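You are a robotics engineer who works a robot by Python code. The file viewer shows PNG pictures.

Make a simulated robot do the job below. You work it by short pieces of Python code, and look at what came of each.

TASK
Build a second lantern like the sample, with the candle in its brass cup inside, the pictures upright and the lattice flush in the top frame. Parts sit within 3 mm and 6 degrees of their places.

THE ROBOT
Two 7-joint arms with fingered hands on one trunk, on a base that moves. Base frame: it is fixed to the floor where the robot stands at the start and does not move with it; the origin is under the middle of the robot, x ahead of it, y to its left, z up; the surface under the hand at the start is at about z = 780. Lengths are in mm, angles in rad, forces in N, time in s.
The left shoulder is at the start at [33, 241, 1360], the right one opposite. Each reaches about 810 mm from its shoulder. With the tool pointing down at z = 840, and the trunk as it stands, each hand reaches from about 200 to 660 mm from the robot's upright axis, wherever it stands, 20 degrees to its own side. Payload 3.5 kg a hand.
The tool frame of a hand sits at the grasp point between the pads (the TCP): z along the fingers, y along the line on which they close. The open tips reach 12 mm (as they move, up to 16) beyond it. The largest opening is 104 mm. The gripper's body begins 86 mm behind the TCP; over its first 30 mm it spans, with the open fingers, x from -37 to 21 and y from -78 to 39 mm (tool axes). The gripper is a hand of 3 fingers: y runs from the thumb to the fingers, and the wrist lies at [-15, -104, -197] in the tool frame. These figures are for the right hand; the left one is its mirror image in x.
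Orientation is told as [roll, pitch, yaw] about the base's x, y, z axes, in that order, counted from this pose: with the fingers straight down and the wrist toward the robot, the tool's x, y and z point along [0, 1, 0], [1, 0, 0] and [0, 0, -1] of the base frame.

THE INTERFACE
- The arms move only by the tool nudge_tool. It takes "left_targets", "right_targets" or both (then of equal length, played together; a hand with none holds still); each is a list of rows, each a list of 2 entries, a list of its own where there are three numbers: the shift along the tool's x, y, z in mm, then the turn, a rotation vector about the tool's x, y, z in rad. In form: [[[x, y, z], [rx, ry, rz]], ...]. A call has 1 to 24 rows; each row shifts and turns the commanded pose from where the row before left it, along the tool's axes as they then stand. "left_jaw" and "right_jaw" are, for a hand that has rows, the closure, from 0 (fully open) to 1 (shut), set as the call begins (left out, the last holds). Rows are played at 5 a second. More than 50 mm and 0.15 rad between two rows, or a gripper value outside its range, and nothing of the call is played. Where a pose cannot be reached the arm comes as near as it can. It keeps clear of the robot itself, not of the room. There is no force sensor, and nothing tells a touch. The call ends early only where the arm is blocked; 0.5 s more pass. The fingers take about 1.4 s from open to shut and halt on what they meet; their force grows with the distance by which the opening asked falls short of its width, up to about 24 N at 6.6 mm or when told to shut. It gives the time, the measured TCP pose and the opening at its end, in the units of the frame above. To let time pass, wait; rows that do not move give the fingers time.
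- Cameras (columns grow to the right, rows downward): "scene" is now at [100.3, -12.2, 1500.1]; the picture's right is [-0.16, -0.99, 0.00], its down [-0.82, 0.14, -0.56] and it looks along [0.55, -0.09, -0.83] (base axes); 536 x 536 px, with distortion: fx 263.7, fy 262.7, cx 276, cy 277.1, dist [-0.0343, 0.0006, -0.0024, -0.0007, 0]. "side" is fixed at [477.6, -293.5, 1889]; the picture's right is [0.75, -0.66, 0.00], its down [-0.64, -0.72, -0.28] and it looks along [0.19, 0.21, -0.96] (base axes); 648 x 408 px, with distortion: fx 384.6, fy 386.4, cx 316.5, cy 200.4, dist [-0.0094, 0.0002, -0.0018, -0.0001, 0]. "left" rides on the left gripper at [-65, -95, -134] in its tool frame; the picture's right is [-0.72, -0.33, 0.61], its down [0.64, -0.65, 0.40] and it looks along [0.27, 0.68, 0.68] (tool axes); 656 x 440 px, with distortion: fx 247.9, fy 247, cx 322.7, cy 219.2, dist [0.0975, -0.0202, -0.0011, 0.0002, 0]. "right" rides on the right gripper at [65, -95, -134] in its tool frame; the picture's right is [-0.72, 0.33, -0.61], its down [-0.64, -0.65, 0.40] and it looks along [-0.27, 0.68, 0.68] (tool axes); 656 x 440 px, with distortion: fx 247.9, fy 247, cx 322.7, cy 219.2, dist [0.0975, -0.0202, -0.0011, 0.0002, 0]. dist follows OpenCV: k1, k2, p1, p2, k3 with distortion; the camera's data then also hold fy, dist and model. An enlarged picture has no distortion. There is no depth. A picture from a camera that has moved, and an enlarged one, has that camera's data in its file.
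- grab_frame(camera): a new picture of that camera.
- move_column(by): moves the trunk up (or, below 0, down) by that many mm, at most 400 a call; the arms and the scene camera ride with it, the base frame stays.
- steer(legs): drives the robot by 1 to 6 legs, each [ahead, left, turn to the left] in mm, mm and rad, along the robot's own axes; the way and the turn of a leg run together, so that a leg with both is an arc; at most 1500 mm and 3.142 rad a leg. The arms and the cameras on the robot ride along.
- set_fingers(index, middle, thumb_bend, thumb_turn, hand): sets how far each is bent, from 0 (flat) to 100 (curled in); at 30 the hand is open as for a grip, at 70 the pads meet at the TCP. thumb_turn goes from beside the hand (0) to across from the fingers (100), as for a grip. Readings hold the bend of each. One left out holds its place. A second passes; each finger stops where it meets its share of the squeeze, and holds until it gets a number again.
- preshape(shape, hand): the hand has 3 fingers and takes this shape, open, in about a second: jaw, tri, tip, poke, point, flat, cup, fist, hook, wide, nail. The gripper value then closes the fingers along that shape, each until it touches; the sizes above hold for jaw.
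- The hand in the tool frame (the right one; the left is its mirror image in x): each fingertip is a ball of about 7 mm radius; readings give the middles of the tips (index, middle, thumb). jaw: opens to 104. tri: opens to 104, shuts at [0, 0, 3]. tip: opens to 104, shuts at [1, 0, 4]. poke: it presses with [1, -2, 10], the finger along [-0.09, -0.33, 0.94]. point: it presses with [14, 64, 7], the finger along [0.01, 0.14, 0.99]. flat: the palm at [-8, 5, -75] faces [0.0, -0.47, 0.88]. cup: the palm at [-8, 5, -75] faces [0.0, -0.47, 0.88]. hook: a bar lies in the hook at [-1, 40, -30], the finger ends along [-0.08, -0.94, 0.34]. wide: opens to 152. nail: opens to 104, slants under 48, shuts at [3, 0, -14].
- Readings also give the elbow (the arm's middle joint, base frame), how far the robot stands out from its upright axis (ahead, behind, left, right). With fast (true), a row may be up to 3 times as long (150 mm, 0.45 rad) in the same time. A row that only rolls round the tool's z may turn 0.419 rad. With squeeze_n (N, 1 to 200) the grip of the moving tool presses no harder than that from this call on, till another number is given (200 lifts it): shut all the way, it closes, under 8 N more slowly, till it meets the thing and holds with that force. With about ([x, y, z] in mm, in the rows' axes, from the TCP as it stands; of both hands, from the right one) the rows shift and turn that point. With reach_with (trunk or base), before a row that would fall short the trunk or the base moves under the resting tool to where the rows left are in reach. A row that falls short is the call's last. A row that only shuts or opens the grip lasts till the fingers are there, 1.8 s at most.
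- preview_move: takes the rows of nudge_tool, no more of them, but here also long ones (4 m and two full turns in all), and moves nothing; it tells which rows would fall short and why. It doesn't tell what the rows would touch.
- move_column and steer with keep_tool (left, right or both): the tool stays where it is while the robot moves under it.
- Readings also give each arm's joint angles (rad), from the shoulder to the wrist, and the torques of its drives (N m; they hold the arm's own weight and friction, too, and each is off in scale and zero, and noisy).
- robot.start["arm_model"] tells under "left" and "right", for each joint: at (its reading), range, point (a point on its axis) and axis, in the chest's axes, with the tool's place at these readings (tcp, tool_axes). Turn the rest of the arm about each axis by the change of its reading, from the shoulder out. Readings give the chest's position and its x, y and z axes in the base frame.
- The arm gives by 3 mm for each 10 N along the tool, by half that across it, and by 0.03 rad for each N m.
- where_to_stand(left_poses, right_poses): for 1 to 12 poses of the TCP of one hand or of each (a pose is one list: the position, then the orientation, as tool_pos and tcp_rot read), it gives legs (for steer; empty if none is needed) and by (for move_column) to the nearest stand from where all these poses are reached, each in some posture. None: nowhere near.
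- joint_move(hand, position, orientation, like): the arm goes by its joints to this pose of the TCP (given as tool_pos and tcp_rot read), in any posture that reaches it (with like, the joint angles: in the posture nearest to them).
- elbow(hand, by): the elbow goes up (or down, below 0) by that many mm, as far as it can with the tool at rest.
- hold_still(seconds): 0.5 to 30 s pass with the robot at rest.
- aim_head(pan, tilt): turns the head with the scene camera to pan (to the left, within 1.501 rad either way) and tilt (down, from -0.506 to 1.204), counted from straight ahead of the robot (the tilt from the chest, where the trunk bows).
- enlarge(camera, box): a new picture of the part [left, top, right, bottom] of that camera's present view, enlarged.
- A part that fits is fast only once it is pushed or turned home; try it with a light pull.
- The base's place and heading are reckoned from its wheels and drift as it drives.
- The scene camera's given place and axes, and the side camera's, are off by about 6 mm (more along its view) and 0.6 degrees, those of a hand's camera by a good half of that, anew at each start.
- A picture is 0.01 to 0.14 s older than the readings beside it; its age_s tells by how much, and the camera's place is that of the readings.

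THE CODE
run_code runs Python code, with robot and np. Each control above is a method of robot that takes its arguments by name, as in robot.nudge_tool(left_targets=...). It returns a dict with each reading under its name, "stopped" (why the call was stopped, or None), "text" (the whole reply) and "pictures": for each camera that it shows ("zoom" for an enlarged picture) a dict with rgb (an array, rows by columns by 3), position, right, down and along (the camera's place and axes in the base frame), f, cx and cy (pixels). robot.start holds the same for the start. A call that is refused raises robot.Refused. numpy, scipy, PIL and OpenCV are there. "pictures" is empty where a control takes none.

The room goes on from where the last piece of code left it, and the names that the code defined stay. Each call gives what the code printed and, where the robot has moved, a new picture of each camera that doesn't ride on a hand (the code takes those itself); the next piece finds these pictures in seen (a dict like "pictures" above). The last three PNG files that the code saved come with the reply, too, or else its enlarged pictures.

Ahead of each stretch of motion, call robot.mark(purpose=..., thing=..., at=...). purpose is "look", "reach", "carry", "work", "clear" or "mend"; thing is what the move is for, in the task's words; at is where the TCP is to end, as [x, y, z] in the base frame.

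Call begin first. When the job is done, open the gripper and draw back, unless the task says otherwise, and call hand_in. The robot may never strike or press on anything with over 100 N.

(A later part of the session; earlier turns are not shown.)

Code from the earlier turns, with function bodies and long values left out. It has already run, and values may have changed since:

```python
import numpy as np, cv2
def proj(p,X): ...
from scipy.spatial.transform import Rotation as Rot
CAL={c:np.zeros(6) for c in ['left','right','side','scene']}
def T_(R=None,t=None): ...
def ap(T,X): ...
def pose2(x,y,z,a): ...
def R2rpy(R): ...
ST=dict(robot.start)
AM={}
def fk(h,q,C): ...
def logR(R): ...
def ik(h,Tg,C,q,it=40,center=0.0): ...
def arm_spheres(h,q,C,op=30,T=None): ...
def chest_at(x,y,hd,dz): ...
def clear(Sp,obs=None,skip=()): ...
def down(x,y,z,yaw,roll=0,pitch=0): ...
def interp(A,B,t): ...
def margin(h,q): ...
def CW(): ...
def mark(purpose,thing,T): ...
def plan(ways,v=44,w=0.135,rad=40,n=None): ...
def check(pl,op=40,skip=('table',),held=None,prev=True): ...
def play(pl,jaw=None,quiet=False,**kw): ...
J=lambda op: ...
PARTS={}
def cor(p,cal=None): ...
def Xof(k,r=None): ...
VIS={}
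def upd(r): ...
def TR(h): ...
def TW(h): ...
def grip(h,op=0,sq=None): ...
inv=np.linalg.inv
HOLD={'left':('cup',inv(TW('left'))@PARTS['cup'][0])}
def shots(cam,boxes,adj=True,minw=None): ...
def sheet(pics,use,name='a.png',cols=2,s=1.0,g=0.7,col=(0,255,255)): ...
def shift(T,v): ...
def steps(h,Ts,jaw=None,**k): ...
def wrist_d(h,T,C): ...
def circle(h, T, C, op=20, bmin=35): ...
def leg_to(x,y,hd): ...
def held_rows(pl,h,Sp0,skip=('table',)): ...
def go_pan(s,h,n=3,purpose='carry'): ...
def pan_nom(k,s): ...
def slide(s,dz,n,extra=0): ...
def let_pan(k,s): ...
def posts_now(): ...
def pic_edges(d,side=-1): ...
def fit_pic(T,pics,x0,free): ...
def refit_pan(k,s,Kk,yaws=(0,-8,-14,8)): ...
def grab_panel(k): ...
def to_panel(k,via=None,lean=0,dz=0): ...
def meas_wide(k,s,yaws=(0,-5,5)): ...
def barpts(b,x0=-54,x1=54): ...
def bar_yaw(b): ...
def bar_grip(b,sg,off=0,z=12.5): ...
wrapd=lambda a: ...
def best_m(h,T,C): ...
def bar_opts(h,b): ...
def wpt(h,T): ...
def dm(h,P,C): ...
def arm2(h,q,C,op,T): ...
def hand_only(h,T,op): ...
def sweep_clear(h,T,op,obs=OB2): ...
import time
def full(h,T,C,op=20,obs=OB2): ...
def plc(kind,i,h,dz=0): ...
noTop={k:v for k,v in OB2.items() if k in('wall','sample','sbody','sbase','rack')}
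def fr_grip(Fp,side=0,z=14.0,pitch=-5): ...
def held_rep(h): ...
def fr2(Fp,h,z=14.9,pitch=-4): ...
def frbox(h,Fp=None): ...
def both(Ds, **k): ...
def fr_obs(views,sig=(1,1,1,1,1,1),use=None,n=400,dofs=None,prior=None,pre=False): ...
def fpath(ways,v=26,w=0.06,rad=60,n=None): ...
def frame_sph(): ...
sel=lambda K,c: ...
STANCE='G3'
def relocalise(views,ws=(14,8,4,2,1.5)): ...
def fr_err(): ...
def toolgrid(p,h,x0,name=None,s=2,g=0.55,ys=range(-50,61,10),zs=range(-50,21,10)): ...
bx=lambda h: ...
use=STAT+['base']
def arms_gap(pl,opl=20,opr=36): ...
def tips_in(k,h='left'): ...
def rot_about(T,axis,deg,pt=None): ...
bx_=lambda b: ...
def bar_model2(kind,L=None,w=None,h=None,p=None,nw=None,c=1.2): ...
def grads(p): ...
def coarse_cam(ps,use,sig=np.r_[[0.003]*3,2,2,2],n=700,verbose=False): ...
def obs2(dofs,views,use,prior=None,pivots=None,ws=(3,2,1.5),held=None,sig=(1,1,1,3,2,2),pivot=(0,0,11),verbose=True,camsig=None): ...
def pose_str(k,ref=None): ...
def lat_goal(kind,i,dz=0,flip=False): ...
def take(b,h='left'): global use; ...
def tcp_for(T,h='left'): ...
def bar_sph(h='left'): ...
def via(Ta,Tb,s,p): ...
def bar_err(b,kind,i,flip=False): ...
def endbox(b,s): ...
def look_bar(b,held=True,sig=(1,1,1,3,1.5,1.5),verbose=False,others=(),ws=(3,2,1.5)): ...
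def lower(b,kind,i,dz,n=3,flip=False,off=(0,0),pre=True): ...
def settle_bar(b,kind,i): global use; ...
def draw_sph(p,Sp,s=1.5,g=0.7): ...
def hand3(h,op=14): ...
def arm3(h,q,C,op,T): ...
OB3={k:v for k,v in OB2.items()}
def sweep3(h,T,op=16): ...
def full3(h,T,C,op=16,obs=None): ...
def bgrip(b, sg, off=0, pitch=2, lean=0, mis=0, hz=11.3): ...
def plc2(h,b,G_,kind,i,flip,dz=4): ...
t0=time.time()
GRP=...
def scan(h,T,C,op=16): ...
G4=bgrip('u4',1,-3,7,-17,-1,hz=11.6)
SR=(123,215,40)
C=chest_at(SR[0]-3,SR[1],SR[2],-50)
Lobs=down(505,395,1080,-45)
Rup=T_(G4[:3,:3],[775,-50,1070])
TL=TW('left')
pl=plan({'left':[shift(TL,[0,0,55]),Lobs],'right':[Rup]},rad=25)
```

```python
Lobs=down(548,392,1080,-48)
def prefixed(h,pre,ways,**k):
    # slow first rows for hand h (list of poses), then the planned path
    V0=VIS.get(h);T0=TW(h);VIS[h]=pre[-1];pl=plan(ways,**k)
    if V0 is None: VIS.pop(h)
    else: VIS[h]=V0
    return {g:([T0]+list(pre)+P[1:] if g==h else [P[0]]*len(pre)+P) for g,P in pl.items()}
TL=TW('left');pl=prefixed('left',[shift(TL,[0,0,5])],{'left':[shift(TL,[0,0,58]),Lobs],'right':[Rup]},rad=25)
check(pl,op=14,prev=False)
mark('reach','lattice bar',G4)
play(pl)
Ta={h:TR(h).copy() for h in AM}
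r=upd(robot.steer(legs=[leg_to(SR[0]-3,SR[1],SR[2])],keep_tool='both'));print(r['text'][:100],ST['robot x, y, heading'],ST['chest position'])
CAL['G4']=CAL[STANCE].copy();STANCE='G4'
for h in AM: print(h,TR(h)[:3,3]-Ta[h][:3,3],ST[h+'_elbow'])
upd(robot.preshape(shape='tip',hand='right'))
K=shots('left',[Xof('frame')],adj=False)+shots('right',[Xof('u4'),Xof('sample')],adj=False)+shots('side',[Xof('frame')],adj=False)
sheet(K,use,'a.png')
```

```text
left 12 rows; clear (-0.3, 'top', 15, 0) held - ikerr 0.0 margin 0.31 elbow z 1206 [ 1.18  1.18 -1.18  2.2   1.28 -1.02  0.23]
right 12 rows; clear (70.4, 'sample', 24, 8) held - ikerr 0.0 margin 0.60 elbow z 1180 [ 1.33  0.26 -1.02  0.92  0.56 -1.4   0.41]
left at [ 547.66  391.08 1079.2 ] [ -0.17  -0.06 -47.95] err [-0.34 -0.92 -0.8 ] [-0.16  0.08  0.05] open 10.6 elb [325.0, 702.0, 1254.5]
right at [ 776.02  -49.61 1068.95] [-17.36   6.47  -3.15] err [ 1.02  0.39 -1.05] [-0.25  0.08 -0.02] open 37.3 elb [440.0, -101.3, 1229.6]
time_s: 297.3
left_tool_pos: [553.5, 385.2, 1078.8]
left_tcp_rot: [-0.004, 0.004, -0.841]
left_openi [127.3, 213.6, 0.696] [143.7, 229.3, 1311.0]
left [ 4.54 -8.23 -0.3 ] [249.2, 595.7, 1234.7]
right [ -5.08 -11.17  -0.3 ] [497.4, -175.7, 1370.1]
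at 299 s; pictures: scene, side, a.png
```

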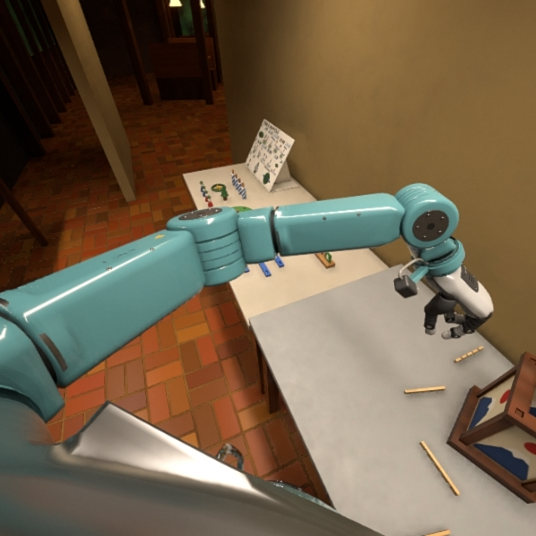

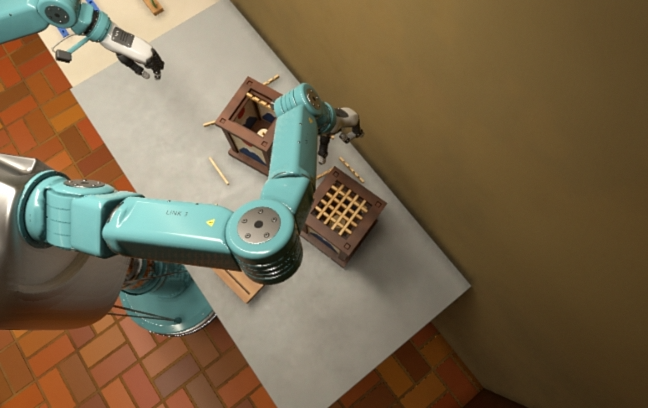

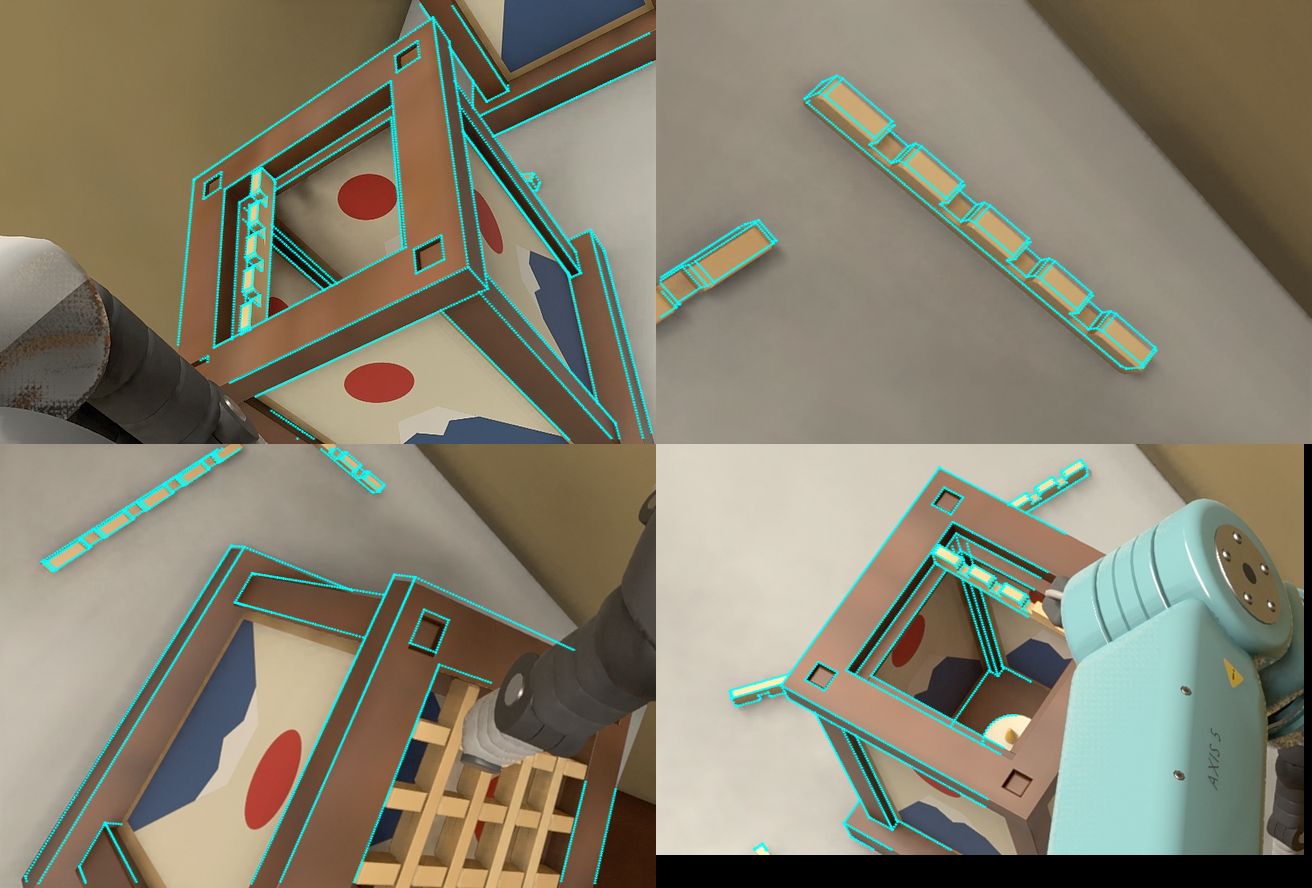

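```python
mark('look','lattice bar',TW('right'));upd(robot.aim_head(pan=-0.8,tilt=0.78))
Ks=relocalise({'left':['frame','base','sample','d3'],'right':['u4','sample','u3','frame'],'scene':['base','rack','d3']},ws=(8,4,2,1.5))
K=obs2({'u4':'xyc','u3':'xyc','d2':'xyc','u2':'xyc'},{'right':['u4','u3','d2','sample','frame'],'left':['u2','frame','sample'],'side':['u4','u2','d2','u3']},use,prior={'u4':0.5,'u3':0.5,'d2':0.5,'u2':0.5})
bar_err('u2','u',3)
G4=bgrip('u4',1,-3,7,-17,-1,hz=11.6)
def check3(pl,h,op=16,obs=None,every=1):
    C=CW();q=np.array(ST[h+'_joint angles']);nh=len(hand3(h))
    for i,T in enumerate(pl[h][1:]):
        q,e=ik(h,T,C,q,it=14,center=0.03);A=arm3(h,q,C,op,T)
        if i%every==0 or i==len(pl[h])-2: print(i,T[:3,3].round(),'m%.2f e%.1f'%(margin(h,q),e),'elb',fk(h,q,C)[1][3].round(),'hand',clear(A[:nh],obs or OB3),'arm',clear(A[nh:],obs or OB3))
pl=plan({'right':[shift(G4,[-4,0,215]),shift(G4,[0,0,35])]},v=36,rad=30)
check3(pl,'right');check(pl,op=16)
# where is the wall?
print(OB3['wall'][0][:2,:2],OB3['wall'][1][0])
```

```text
le:1356/1367(0.17) le:1141/1145(0.25) le:1140/1148(0.20) le:462/466(0.22)
  left adj [-0.09 -0.04 -0.11] [ 0.14  0.12 -0.89] sd [0.16 0.22 0.13 0.1  0.08 0.07]
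  ri:445/476(0.25) ri:818/846(0.23) ri:577/616(0.21) ri:114/192(0.15)
  right adj [ 0.18 -0.02 -0.22] [ 0.22 -0.95  0.73] sd [0.25 0.18 0.3  0.07 0.13 0.05]
  sc:1200/1212(0.18) sc:91/445(0.10) sc:549/669(0.15)
  scene adj [ 0.01 -0.04 -0.12] [-0.59 -0.82  0.04] sd [0.45 0.38 0.26 0.28 0.29 0.26]
left [ 0.02 -0.03 -0.18] [ 0.31 -0.31  2.59] sd [0.16 0.13 0.17]
right [-0.23  0.2  -0.07] [ 0.35 -1.93 -0.83] sd [0.17 0.18 0.18]
scene [-0.08 -0.29 -0.11] [ 0.36  7.96 -4.67] sd [0.2  0.21 0.23]
G4 [-0.01 -0.   -0.21] [-2.99 -0.15  0.01] rms [0.06 0.07 0.06 0.63 0.69 0.6 ]
  ri:542/573(0.22) ri:734/761(0.16) ri:572/592(0.17) ri:995/1027(0.25) ri:227/240(0.21) le:1246/1275(0.17) le:1680/1691(0.16) le:1407/1420(0.21) si:613/648(0.27) si:1044/1074(0.19) si:77/79(0.16) si:582/610(0.32)
  u4.x=0.16(0.04)  u4.y=0.30(0.05)  u4.c=-0.01(0.04)  u3.x=0.26(0.04)  u3.y=0.10(0.03)  u3.c=0.03(0.03)  d2.x=0.14(0.05)  d2.y=0.05(0.06)  d2.c=-0.05(0.04)  u2.x=0.07(0.05)  u2.y=0.16(0.06)  u2.c=0.39(0.08)
   right adj [ 0.01 -0.02 -0.12] [ 0.73 -0.18  0.48] sd 0.11
   left adj [0.01 0.01 0.04] [-0.17  0.3  -1.03] sd 0.11
u2 vs slot: bottom centre [0.27 0.   0.  ] rpy [ 0.    0.   -1.71] ends [[-53.3, 1.6, 0.0], [53.84, -1.6, 0.0]]
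0 [ 784.  -58. 1058.] m0.71 e0.0 elb [ 501. -175. 1353.] hand (58.8, 'sample', 0) arm (158.3, 'wall', 2)
1 [ 806.  -55. 1038.] m0.82 e0.0 elb [ 514. -168. 1324.] hand (51.2, 'sample', 0) arm (137.7, 'wall', 2)
2 [ 830.  -52. 1012.] m0.87 e0.0 elb [ 526. -155. 1289.] hand (32.2, 'wall', 26) arm (115.7, 'wall', 2)
3 [839. -51. 979.] m0.91 e0.0 elb [ 532. -145. 1265.] hand (23.1, 'wall', 26) arm (106.9, 'wall', 2)
4 [840. -51. 944.] m0.97 e0.0 elb [ 535. -137. 1246.] hand (22.3, 'wall', 26) arm (105.9, 'wall', 2)
5 [840. -51. 909.] m1.03 e0.0 elb [ 536. -126. 1224.] hand (21.6, 'wall', 26) arm (97.2, 'sample', 0)
6 [841. -51. 874.] m1.09 e0.0 elb [ 537. -113. 1202.] hand (20.8, 'wall', 26) arm (68.9, 'sample', 0)
7 [842. -51. 844.] m1.05 e0.0 elb [ 537.  -99. 1183.] hand (20.1, 'wall', 26) arm (48.8, 'sample', 1)
8 [842. -51. 829.] m0.98 e0.0 elb [ 537.  -90. 1173.] hand (19.8, 'wall', 26) arm (38.9, 'sample', 1)
right 9 rows; clear (13.4, 'wall', 19, 8) held - ikerr 0.0 margin 0.71 elbow z 1173 [ 0.48  1.08 -0.82  1.02  0.65 -0.82  0.84]
every row is in reach
[[ 1.    0.08]
 [-0.08  1.  ]] 635
at 300 s; pictures: scene, side, 2594_zoom.png, 2595_zoom.png, 2596_zoom.png
```

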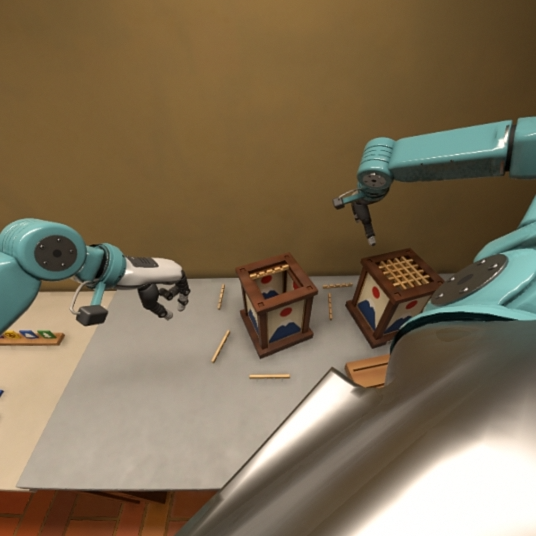

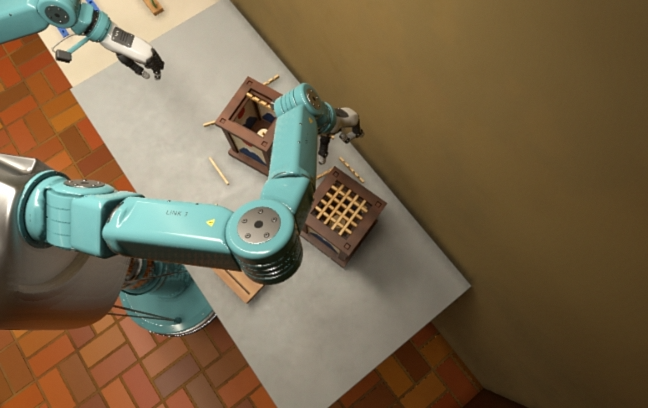

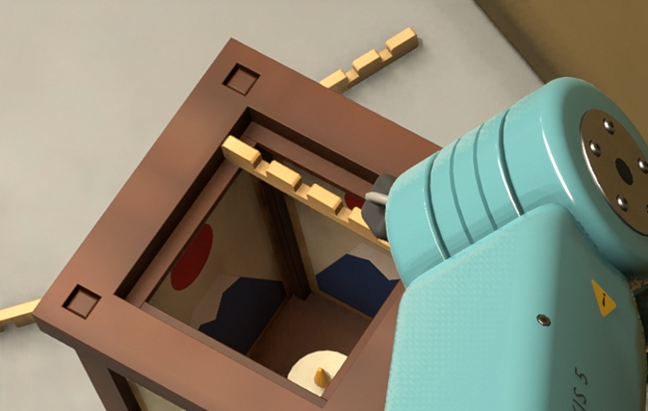

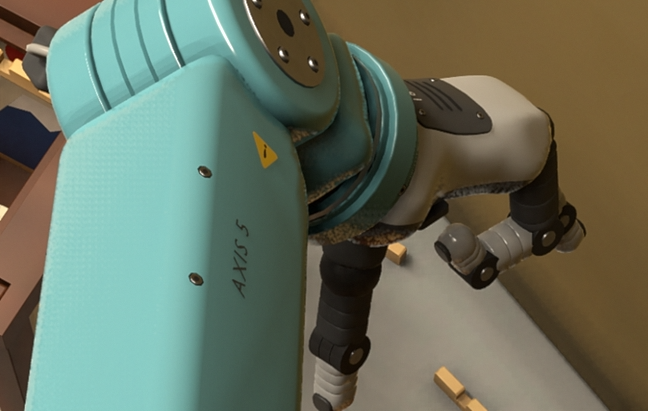

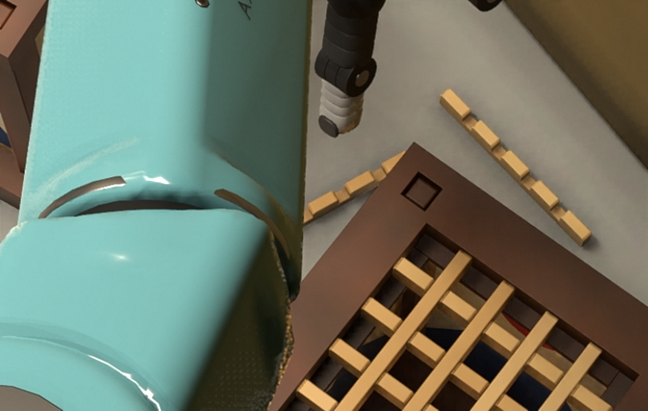

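```python
T0=TW('right');pl=prefixed('right',[shift(T0,[4,1,-2]),shift(T0,[12,2,-7])],{'right':[shift(G4,[-6,0,200]),shift(G4,[0,0,30])]},v=36,rad=30)
mark('reach','lattice bar',G4)
play(pl,jaw={'right':J(17)},squeeze_n=13)
def pick_obs(b,h,marks,verbose=False):
    K=obs2({b:'xyc'},{h:[b,bx_(b)]+marks,'side':[b],'scene':[b]},use,prior={b:0.3},verbose=verbose)
    ct=ap(inv(PARTS[b][0])@TW(h),[[0,9.5,3.8],[0,-11,3]]);print('TW',TW(h)[:3,3],'TR',TR(h)[:3,3],'tips',tips_in(b,h),'closed',ct.round(1).tolist(),ST[h+'_bend'],ST[h+'_opening']);return K
K=pick_obs('u4','right',['u3','d2','base','sample'],True)
q=np.array(ST['right_joint angles']);A=arm3('right',q,CW(),17,TW('right'));nh=len(hand3('right'));print(clear(A[:nh],OB3),clear(A[nh:],OB3))
pl=plan({'right':[bgrip('u4',1,-3,7,-17,-1,hz=11.6)]},v=12);check3(pl,'right')
Z1=shots('side',[np.r_[A[:nh+4,:3]+30,A[:nh+4,:3]-30]],adj=False)+shots('scene',[np.r_[A[:nh+4,:3]+30,A[:nh+4,:3]-30]],adj=False)
sheet(sel(K,'right')[:2]+Z1,use,'a.png')
```

```text
right at [842.99 -49.15 824.56] [-17.48   6.18  -3.25] err [0.75 1.45 0.93] [-0.38 -0.2  -0.09] open 15.9 elb [540.0, -84.5, 1164.6]
  ri:494/551(0.38) ri:421/500(0.33) ri:708/742(0.18) ri:567/589(0.42) ri:381/402(0.21) si:507/519(0.34) sc:1042/1064(0.17)
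  u4.x=-0.07(0.03)  u4.y=0.05(0.03)  u4.c=0.02(0.03)
   right adj [0.03 0.04 0.05] [0.31 0.24 1.82] sd 0.09
   scene adj [0.   0.03 0.01] [-0.4  -0.43  0.08] sd 0.38
TW [842.32 -49.27 823.79] TR [842.99 -49.15 824.56] tips [[-3.0, 14.5, 39.3], [-4.8, -15.1, 43.7]] closed [[-3.6, 9.9, 40.2], [-5.0, -10.3, 43.2]] [63.0, 93.0, 64.0, 100.0] 15.9
(19.9, 'wall', 13) (38.0, 'sample', 1)
0 [842. -50. 814.] m0.91 e0.0 elb [ 536.  -80. 1162.] hand (20.0, 'wall', 26) arm (31.9, 'sample', 2)
1 [842. -50. 804.] m0.86 e0.0 elb [ 536.  -73. 1156.] hand (19.9, 'wall', 26) arm (26.2, 'sample', 2)
2 [842. -51. 794.] m0.80 e0.0 elb [ 536.  -65. 1149.] hand (19.9, 'wall', 26) arm (21.7, 'sample', 2)
at 303 s; pictures: scene, side, a.png
```

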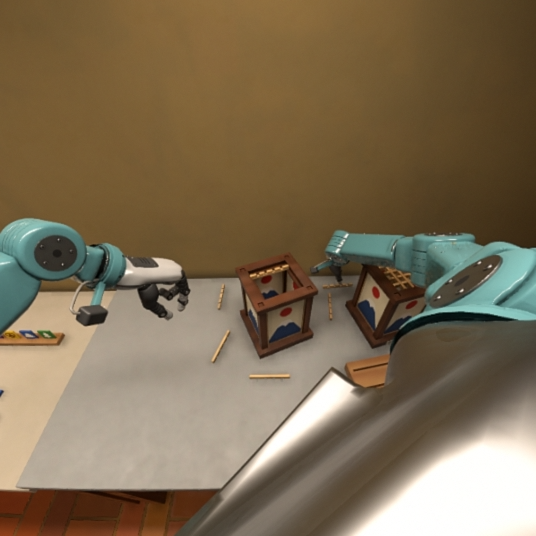

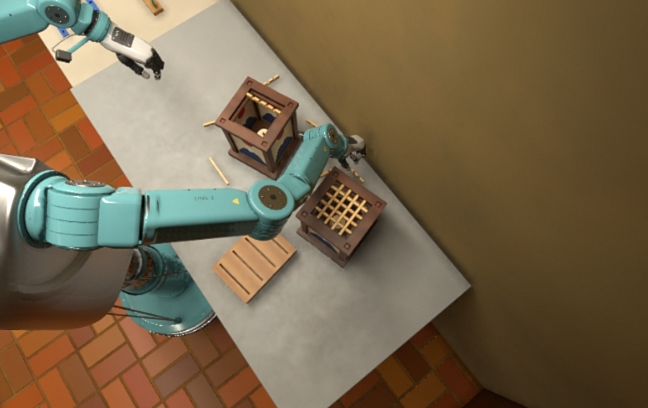

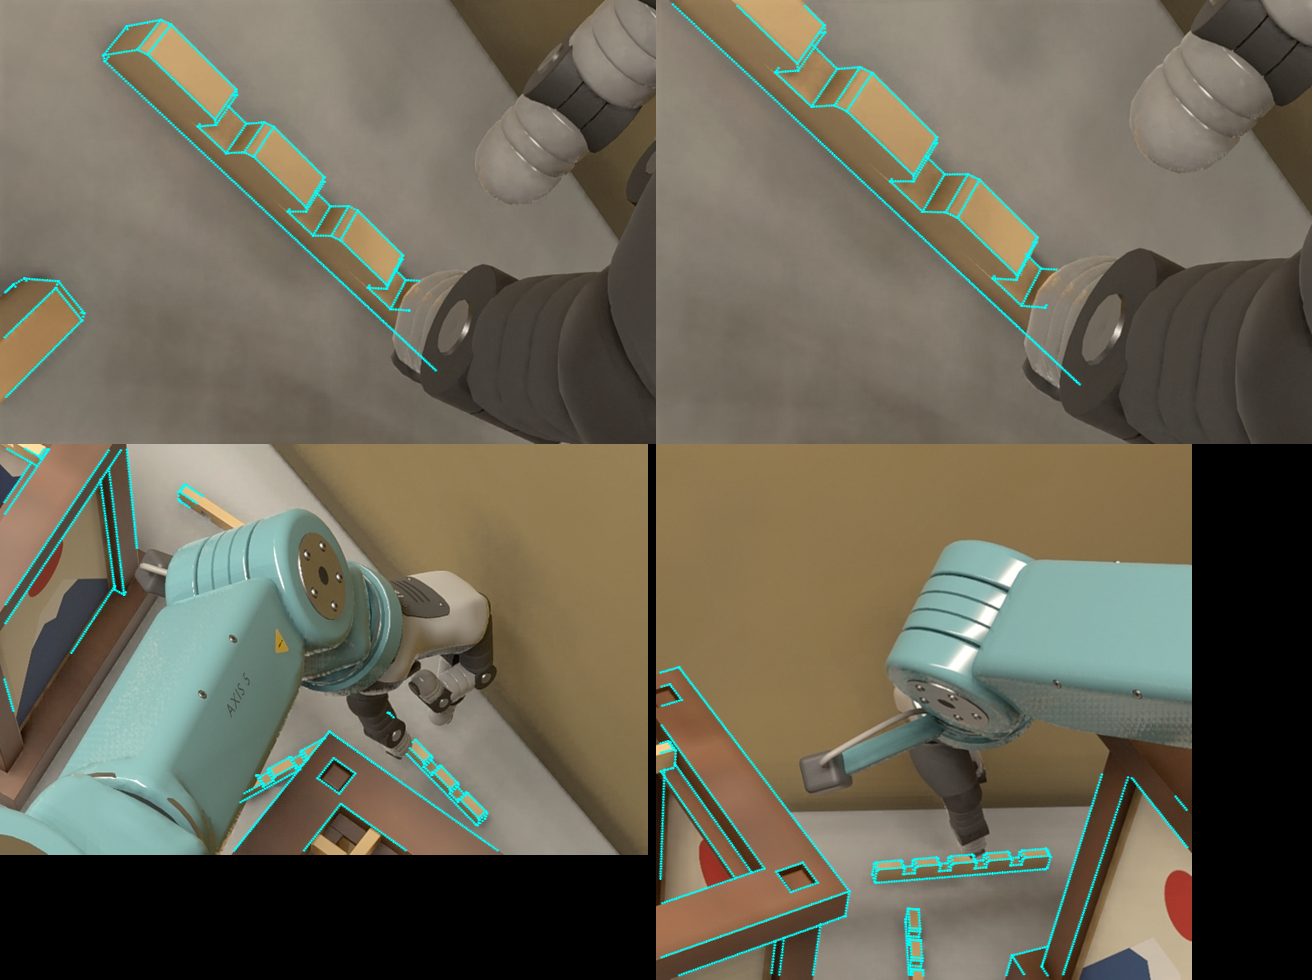

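```python
G4=bgrip('u4',1,-2,7,-17,0,hz=11.6);T0=TW('right')
steps('right',[interp(T0,G4,s) for s in (0.35,0.7,0.92,1.0)])
K=pick_obs('u4','right',['u3','d2','base','sample'])
sheet(sel(K,'right')[:2],use,'a.png')
```

```text
right at [841.58 -52.75 794.26] [-17.08   6.47  -2.1 ] err [-0.59 -1.21  0.63] [ 0.03 -0.22  0.03] open 16.4 elb [538.1, -64.8, 1149.3]
TW [843.31 -52.49 793.58] TR [841.58 -52.75 794.26] tips [[-0.9, 15.1, 9.0], [-1.3, -14.1, 13.6]] closed [[-0.6, 10.9, 9.9], [-1.6, -9.4, 13.0]] [64.0, 93.0, 64.0, 100.0] 16.4
at 304 s; pictures: scene, side, a.png
```

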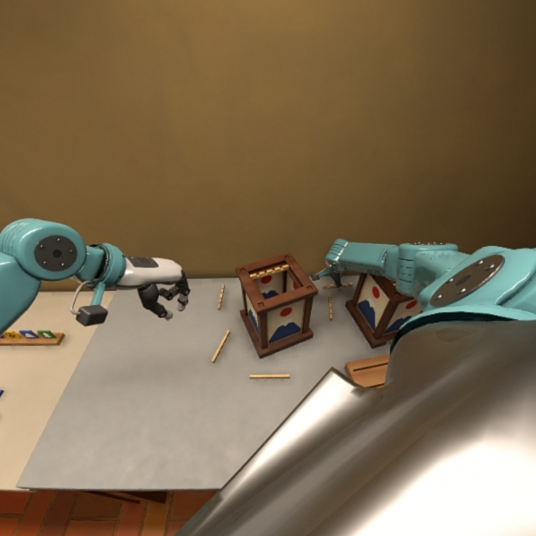

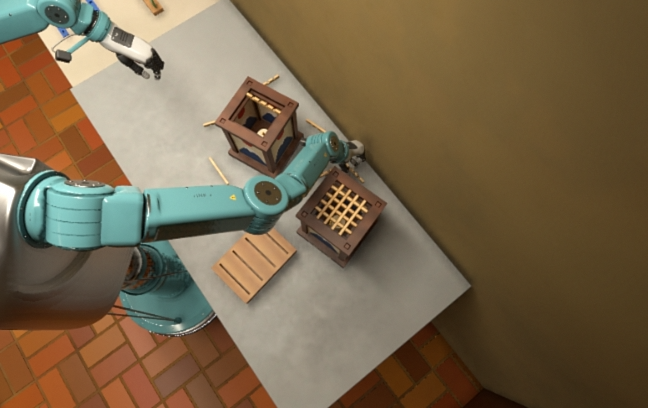

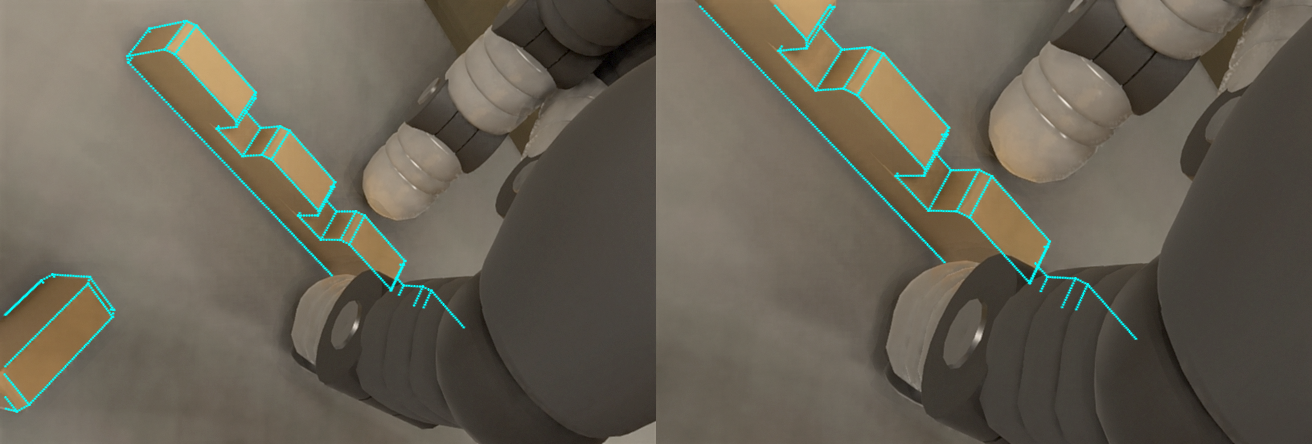

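```python
def close_on(b,h,marks,sq=4,a0=0):
    P0=PARTS[b][0].copy();grip(h,0,sq=sq)
    PARTS[b][0]=P0@T_(None,[0,0,6])@T_(Rot.from_rotvec([np.radians(a0),0,0]).as_matrix(),[0,0,0.7])@T_(None,[0,0,-6])
    K=obs2({b:'xyzabc'},{h:[b,bx_(b)]+marks,'side':[b],'scene':[b]},use,prior={b:3,b+'.a':8,b+'.b':6},held=b,sig=(0.7,1,1,7,1.5,3),pivot=(0,0,8),pivots={b:(0,0,8)},verbose=False)
    print(pose_str(b,P0),tips_in(b,h));return K
K=close_on('u4','right',['u3','d2','base','sample'],a0=-8)
sheet(sel(K,'right')[:2]+sel(K,'scene')[:1]+sel(K,'side')[:1],use,'a.png')
```

```text
right opening 1.0 tips [[1.8, 6.9, 4.2], [-8.7, -3.6, -51.9], [0.1, -10.4, 2.4]] bend [68.0, 95.0, 69.0, 100.0] t 305.7
u4 at [-0.5  -2.49  0.75] rpy [-11.25   0.34   2.02] [[-2.0, 8.0, 10.3], [-2.1, -9.5, 11.2]]
at 306 s; pictures: scene, side, a.png
```

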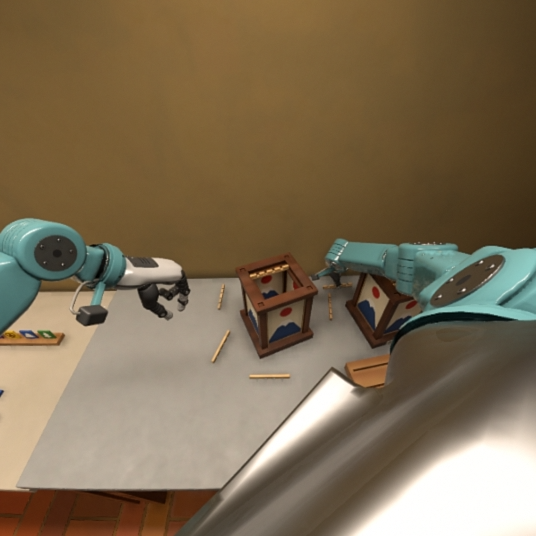

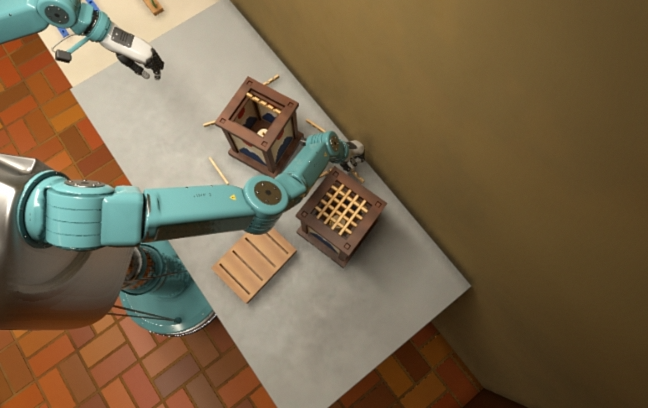

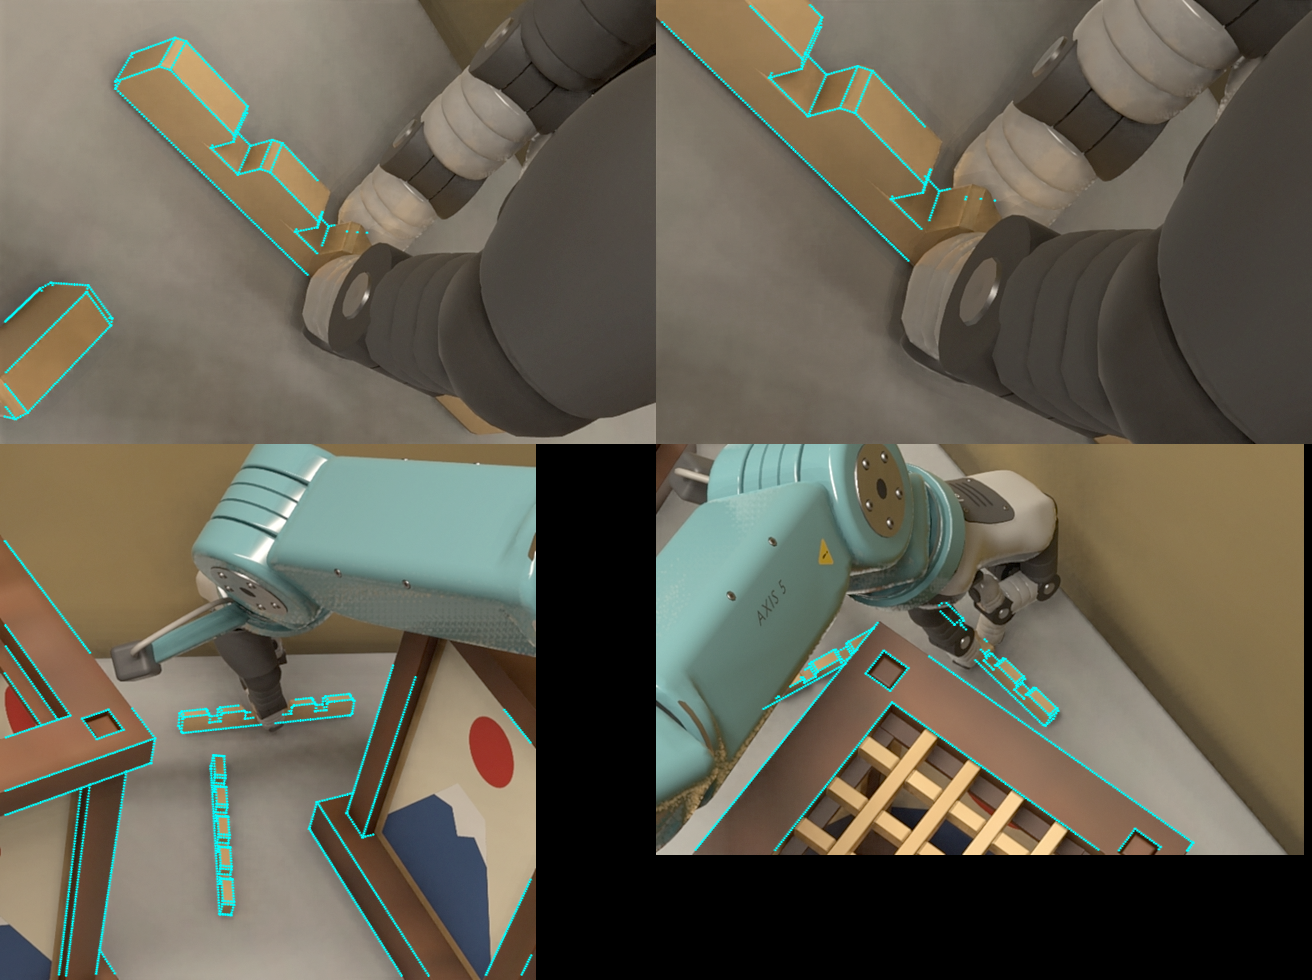

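```python
def lift_check(b,h,marks,goal):
    take(b,h);mark('carry','lattice bar',tcp_for(goal,h));T0=TW(h);M_0=HOLD[h][1].copy()
    steps(h,[shift(T0,[0,0,z]) for z in (4,12)])
    K=obs2({b:'xyzabc'},{h:[b,bx_(b)]+marks,'side':[b],'scene':[b]},use+[b],prior={b:3,b+'.a':8,b+'.b':6},held=b,sig=(0.7,1,1,4,2,2),pivot=(0,0,10),pivots={b:(0,0,10)},verbose=False)
    dM=inv(M_0)@HOLD[h][1];print(pose_str(b),tips_in(b,h),'change in hand',dM[:3,3],np.degrees(logR(dM[:3,:3])),ST[h+'_opening']);return K
K=lift_check('u4','right',['u3','d2','base','sample'],lat_goal('u',2,5,True))
sheet(sel(K,'right')[:2],use+['u4'],'a.png')
T0=TW('right');Tg=tcp_for(lat_goal('u',2,22,True),'right');print(Tg[:3,3],np.degrees(R2rpy(Tg[:3,:3])))
pl=plan({'right':[shift(T0,[-6,0,190]),via(T0,Tg,0.45,[790,40,1042]),shift(Tg,[5,-12,26]),Tg]},v=40,rad=40)
check3(pl,'right',op=4);held_rows(pl,'right',bar_sph('right'));arms_gap(pl,14,4)
```

```text
right at [841.48 -52.84 805.06] [-17.14   6.87  -2.1 ] err [-0.84 -0.83 -0.51] [-0.1   0.01  0.07] open 0.9 elb [537.7, -73.0, 1157.4]
u4 at [839.99 -55.04 790.41] rpy [-10.68   0.83 -88.04] [[-2.0, 8.2, 11.1], [-2.1, -8.9, 11.0]] change in hand [-0.12  0.66 -0.39] [ 0.52  0.53 -0.01] 0.9
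[ 709.58  187.95 1014.33] [-17.12  -3.9   13.78]
0 [842. -53. 822.] m0.95 e0.0 elb [ 536.  -87. 1168.] hand (19.1, 'wall', 26) arm (32.1, 'sample', 1)
1 [841. -53. 854.] m1.09 e0.0 elb [ 535. -106. 1189.] hand (20.1, 'wall', 26) arm (52.3, 'sample', 0)
2 [840. -53. 892.] m1.07 e0.0 elb [ 535. -122. 1213.] hand (21.3, 'wall', 26) arm (80.9, 'sample', 0)
3 [839. -53. 929.] m1.00 e0.0 elb [ 534. -135. 1238.] hand (22.5, 'wall', 26) arm (105.7, 'wall', 2)
4 [837. -52. 967.] m0.94 e0.0 elb [ 532. -144. 1260.] hand (24.3, 'wall', 26) arm (107.6, 'wall', 2)
5 [829. -37. 999.] m0.88 e0.0 elb [ 528. -152. 1279.] hand (35.3, 'wall', 26) arm (120.6, 'wall', 2)
6 [ 814.   -8. 1018.] m0.81 e0.0 elb [ 527. -154. 1287.] hand (54.8, 'wall', 17) arm (143.8, 'wall', 2)
7 [ 798.   23. 1032.] m0.68 e0.0 elb [ 528. -153. 1287.] hand (75.4, 'wall', 17) arm (168.4, 'wall', 2)
8 [ 781.   56. 1040.] m0.58 e0.0 elb [ 531. -148. 1277.] hand (69.9, 'top', 0) arm (194.4, 'wall', 2)
9 [ 763.   89. 1041.] m0.49 e0.0 elb [ 537. -138. 1259.] hand (45.7, 'top', 0) arm (198.8, 'top', 0)
10 [ 745.  122. 1041.] m0.42 e0.0 elb [ 544. -122. 1238.] hand (37.8, 'top', 0) arm (195.6, 'top', 0)
11 [ 726.  155. 1040.] m0.36 e0.0 elb [ 551. -102. 1216.] hand (36.5, 'top', 0) arm (178.1, 'sample', 14)
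12 [ 713.  181. 1029.] m0.31 e0.0 elb [ 554.  -82. 1196.] hand (25.8, 'top', 0) arm (158.2, 'sample', 14)
13 [ 710.  188. 1014.] m0.31 e0.0 elb [ 554.  -75. 1187.] hand (10.7, 'top', 0) arm (150.2, 'sample', 14)
55:wall 56:wall 57:wall 58:wall 60:wall 65:sample 61:sample 57:top 39:top 36:top 35:top 34:top 24:top 9:top
arm gaps [315, 315, 315, 315, 315, 315, 299, 268, 236, 203, 168, 133, 99, 72, 64]
at 307 s; pictures: scene, side, a.png
```

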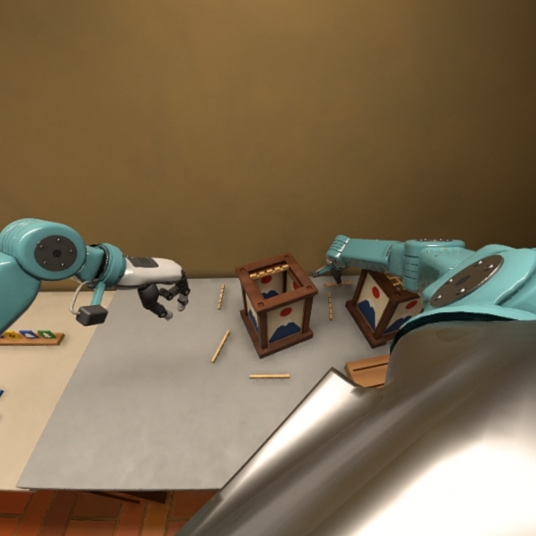

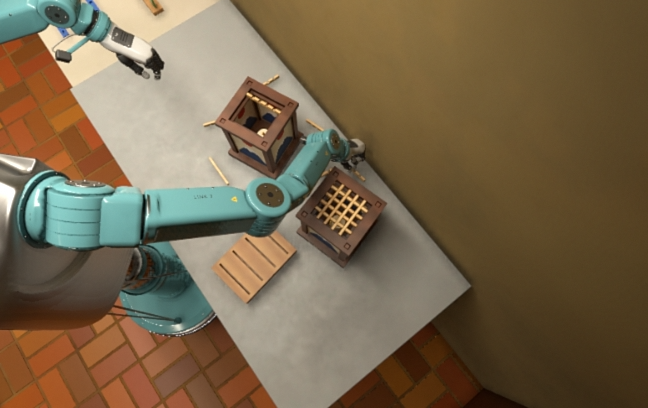

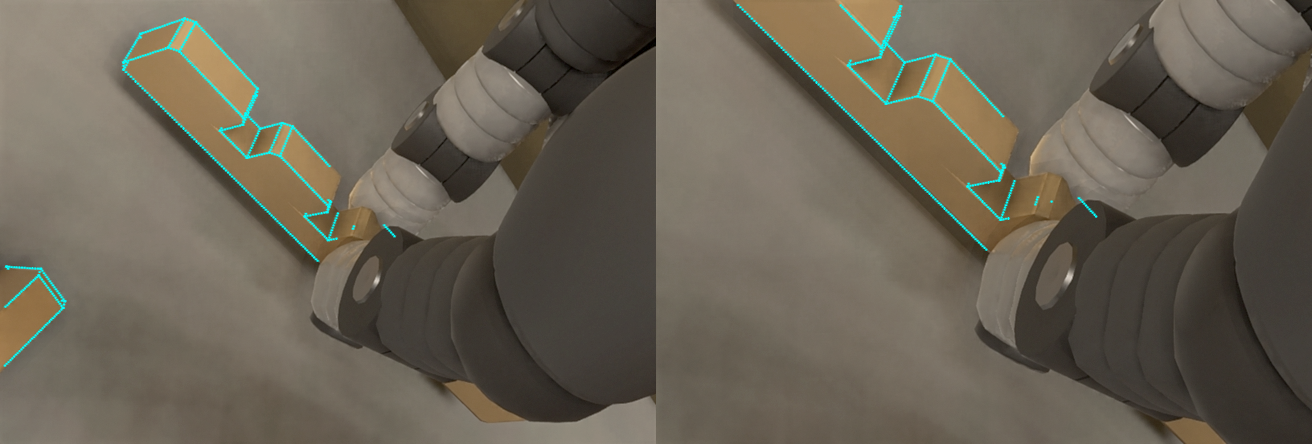

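```python
play(pl)
def add_mask(p,grow=1.0):
    q=cor(p);m=np.zeros(p['rgb'].shape[:2],np.uint8)
    for h in AM:
        if ST[h+'_shape']=='tip':
            Sp=arm3(h,np.array(ST[h+'_joint angles']),CW(),max(ST[h+'_opening'],2),TW(h))
            if p['cam']==h: Sp=Sp[:32]
        else:
            Sp=arm_spheres(h,ST[h+'_joint angles'],CW(),ST[h+'_opening'],TW(h))
            if p['cam']==h: Sp=np.r_[Sp[3:34]]
        for x in Sp:
            dv=x[:3]-q['position'];n=np.linalg.norm(dv)
            if n<x[3]*1.2: continue
            a=dv/n;e1=np.cross(a,[.3,.5,.8]);e1/=np.linalg.norm(e1);e2=np.cross(a,e1);t=np.linspace(0,2*np.pi,16,endpoint=False)
            ring=x[:3]+(x[3]*grow+1)*(np.cos(t)[:,None]*e1+np.sin(t)[:,None]*e2)
            dd=(ring-q['position']);cs=dd@q['along']/np.linalg.norm(dd,axis=1)
            if cs.min()<0.35: continue
            cv2.fillConvexPoly(m,np.clip(proj(q,ring),-3e4,3e4).round().astype(np.int32),1)
    p['mask']=m>0;return p
def look_bar(b,h='left',sig=(1,1,1,3,1.5,1.5),verbose=False,others=(),ws=(3,2,1.5),cams=('left','right','side','scene')):
    o='right' if h=='left' else 'left'
    V={h:[b,'frame',endbox(b,1),endbox(b,-1)],o:[b,'frame','base'],'side':[b,'frame'],'scene':[b,'frame']};V={c:v for c,v in V.items() if c in cams}
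    dofs={b:'xyzabc','frame':'xyc'};pr={b:3,b+'.a':6,b+'.b':6,'frame':0.3}
    for o in others: dofs[o]='xyc';pr[o]=1
    return obs2(dofs,V,list(dict.fromkeys(use+[b])),prior=pr,held=b,sig=sig,pivot=(0,0,10),pivots={b:(0,0,10)},verbose=verbose,ws=ws)
def show4(K,b,name='a.png'): sheet([x for c in('left','right','side','scene') for x in sel(K,c)[:1]],list(dict.fromkeys(use+[b])),name)
M_0=HOLD['right'][1].copy()
K=look_bar('u4','right',verbose=True);bar_err('u4','u',2,True);dM=inv(M_0)@HOLD['right'][1];print('change in hand',dM[:3,3],np.degrees(logR(dM[:3,:3])),tips_in('u4','right'));show4(K,'u4')
```

```text
right at [ 708.64  187.96 1013.63] [-16.97  -3.78  14.12] err [-0.94  0.01 -0.7 ] [0.12 0.15 0.35] open 0.1 elb [553.9, -76.3, 1189.7]
  coarse u4 [-0.6   0.73 -0.23 -0.59  0.68 -3.8 ] score 0.288 from 0.157
  ri:852/946(0.32) ri:1757/1810(0.26) ri:515/516(0.10) ri:439/454(0.07) le:992/1011(0.18) le:1516/1530(0.19) le:1467/1479(0.25) si:1162/1283(0.26) sc:1256/1282(0.20)
  u4.x=0.08(0.08)  u4.y=-0.36(0.05)  u4.z=-0.03(0.08)  u4.a=-0.58(0.10)  u4.b=-1.02(0.25)  u4.c=-0.92(0.07)  frame.x=0.02(0.03)  frame.y=-0.05(0.03)  frame.c=0.02(0.02)
   right adj [-0.06  0.   -0.05] [-0.11 -1.07  0.31] sd 0.07
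   left adj [0.02 0.03 0.02] [-0.33  0.48 -0.68] sd 0.11
   scene adj [0.04 0.01 0.02] [-0.29 -0.06  0.37] sd 0.51
u4 vs slot: bottom centre [-1.37 -0.33 21.58] rpy [ 0.12 -0.06 -4.43] ends [[-54.81, 3.81, 21.52], [52.06, -4.48, 21.64]]
change in hand [-0.24  0.72 -0.28] [ 0.24 -0.18 -4.73] [[-1.6, 8.1, 10.2], [-1.6, -9.2, 11.0]]
at 310 s; pictures: scene, side, a.png
```

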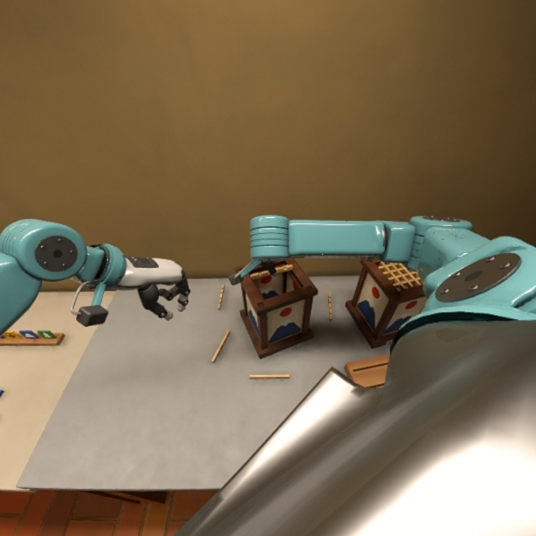

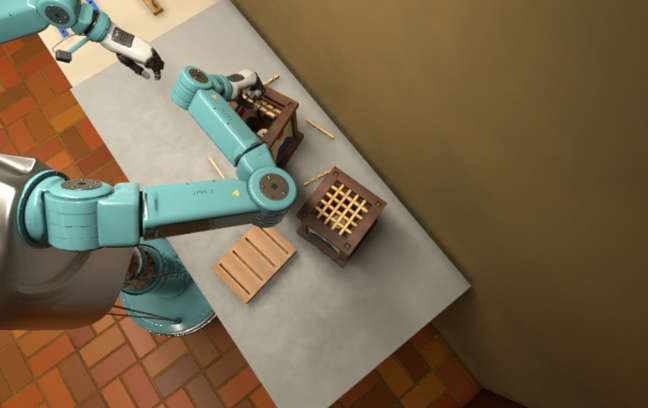

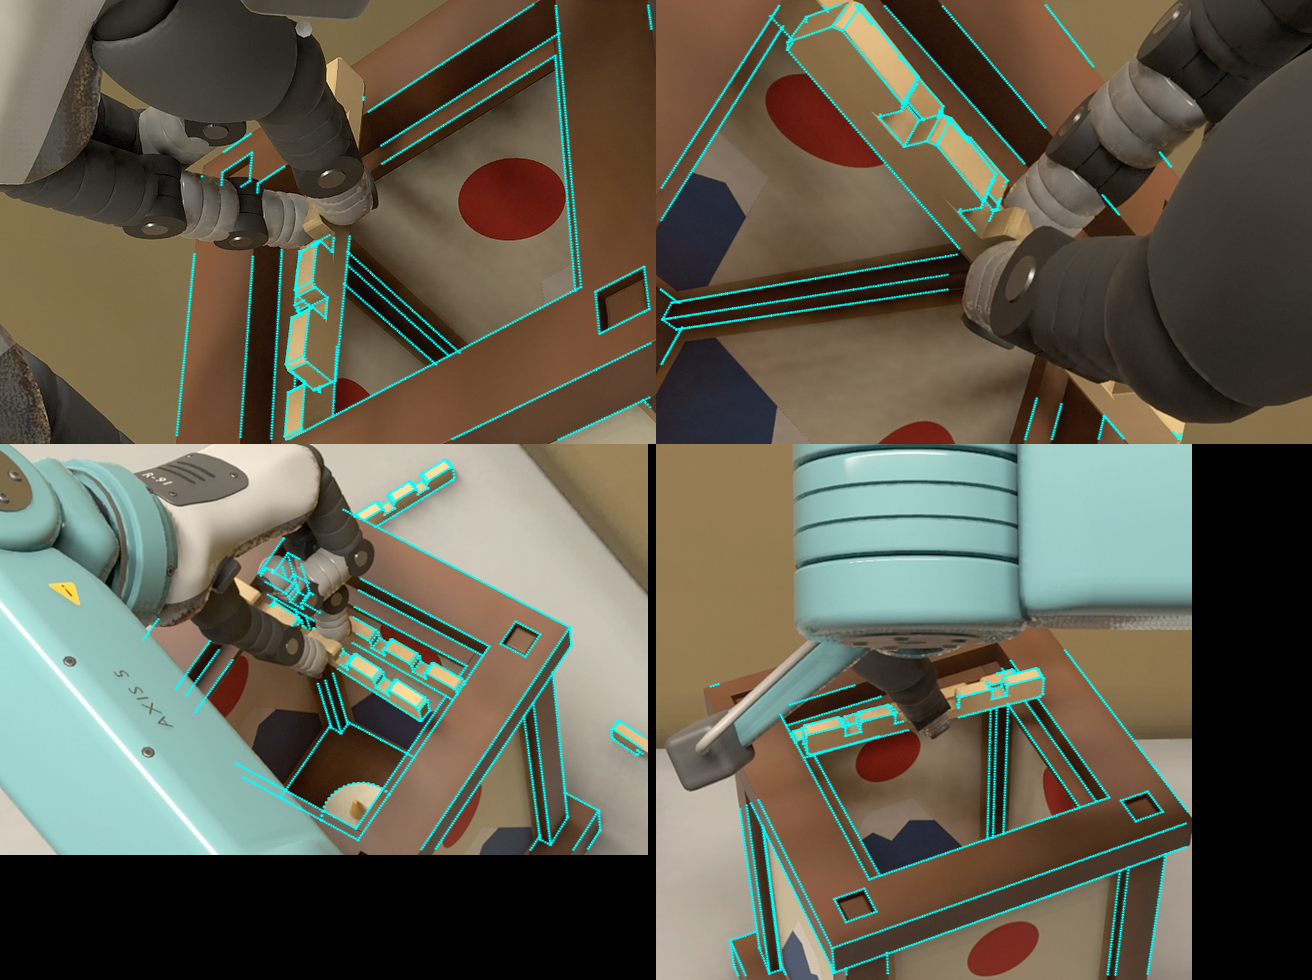

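```python
def lower(b,kind,i,dz,n=3,flip=False,off=(0,0),h='left',yaw=0):
    T0=TW(h);T1=tcp_for(lat_goal(kind,i,dz,flip)@pose2(off[0],off[1],0,yaw),h);Ts=[]
    for j in range(1,n+1):
        s=j/n;a=min(1,s*n/max(1,n-1));T=interp(T0,T1,a);T[2,3]=T0[2,3]+(T1[2,3]-T0[2,3])*s;Ts.append(T)
    steps(h,Ts)
lower('u4','u',2,14,n=2,flip=True,h='right')
K=look_bar('u4','right');bar_err('u4','u',2,True);print(tips_in('u4','right'));show4(K,'u4')
```

```text
right at [ 709.23  185.26 1007.83] [-17.08  -3.78  18.24] err [ 0.29 -2.08  1.21] [-0.09 -0.16 -0.28] open 0.1 elb [552.1, -85.9, 1193.5]
u4 vs slot: bottom centre [ 0.36  0.51 15.51] rpy [-0.25 -0.1  -0.36] ends [[-53.23, 0.85, 15.41], [53.96, 0.18, 15.6]]
[[-1.5, 8.3, 10.2], [-1.5, -9.0, 10.9]]
at 311 s; pictures: scene, side, a.png
```

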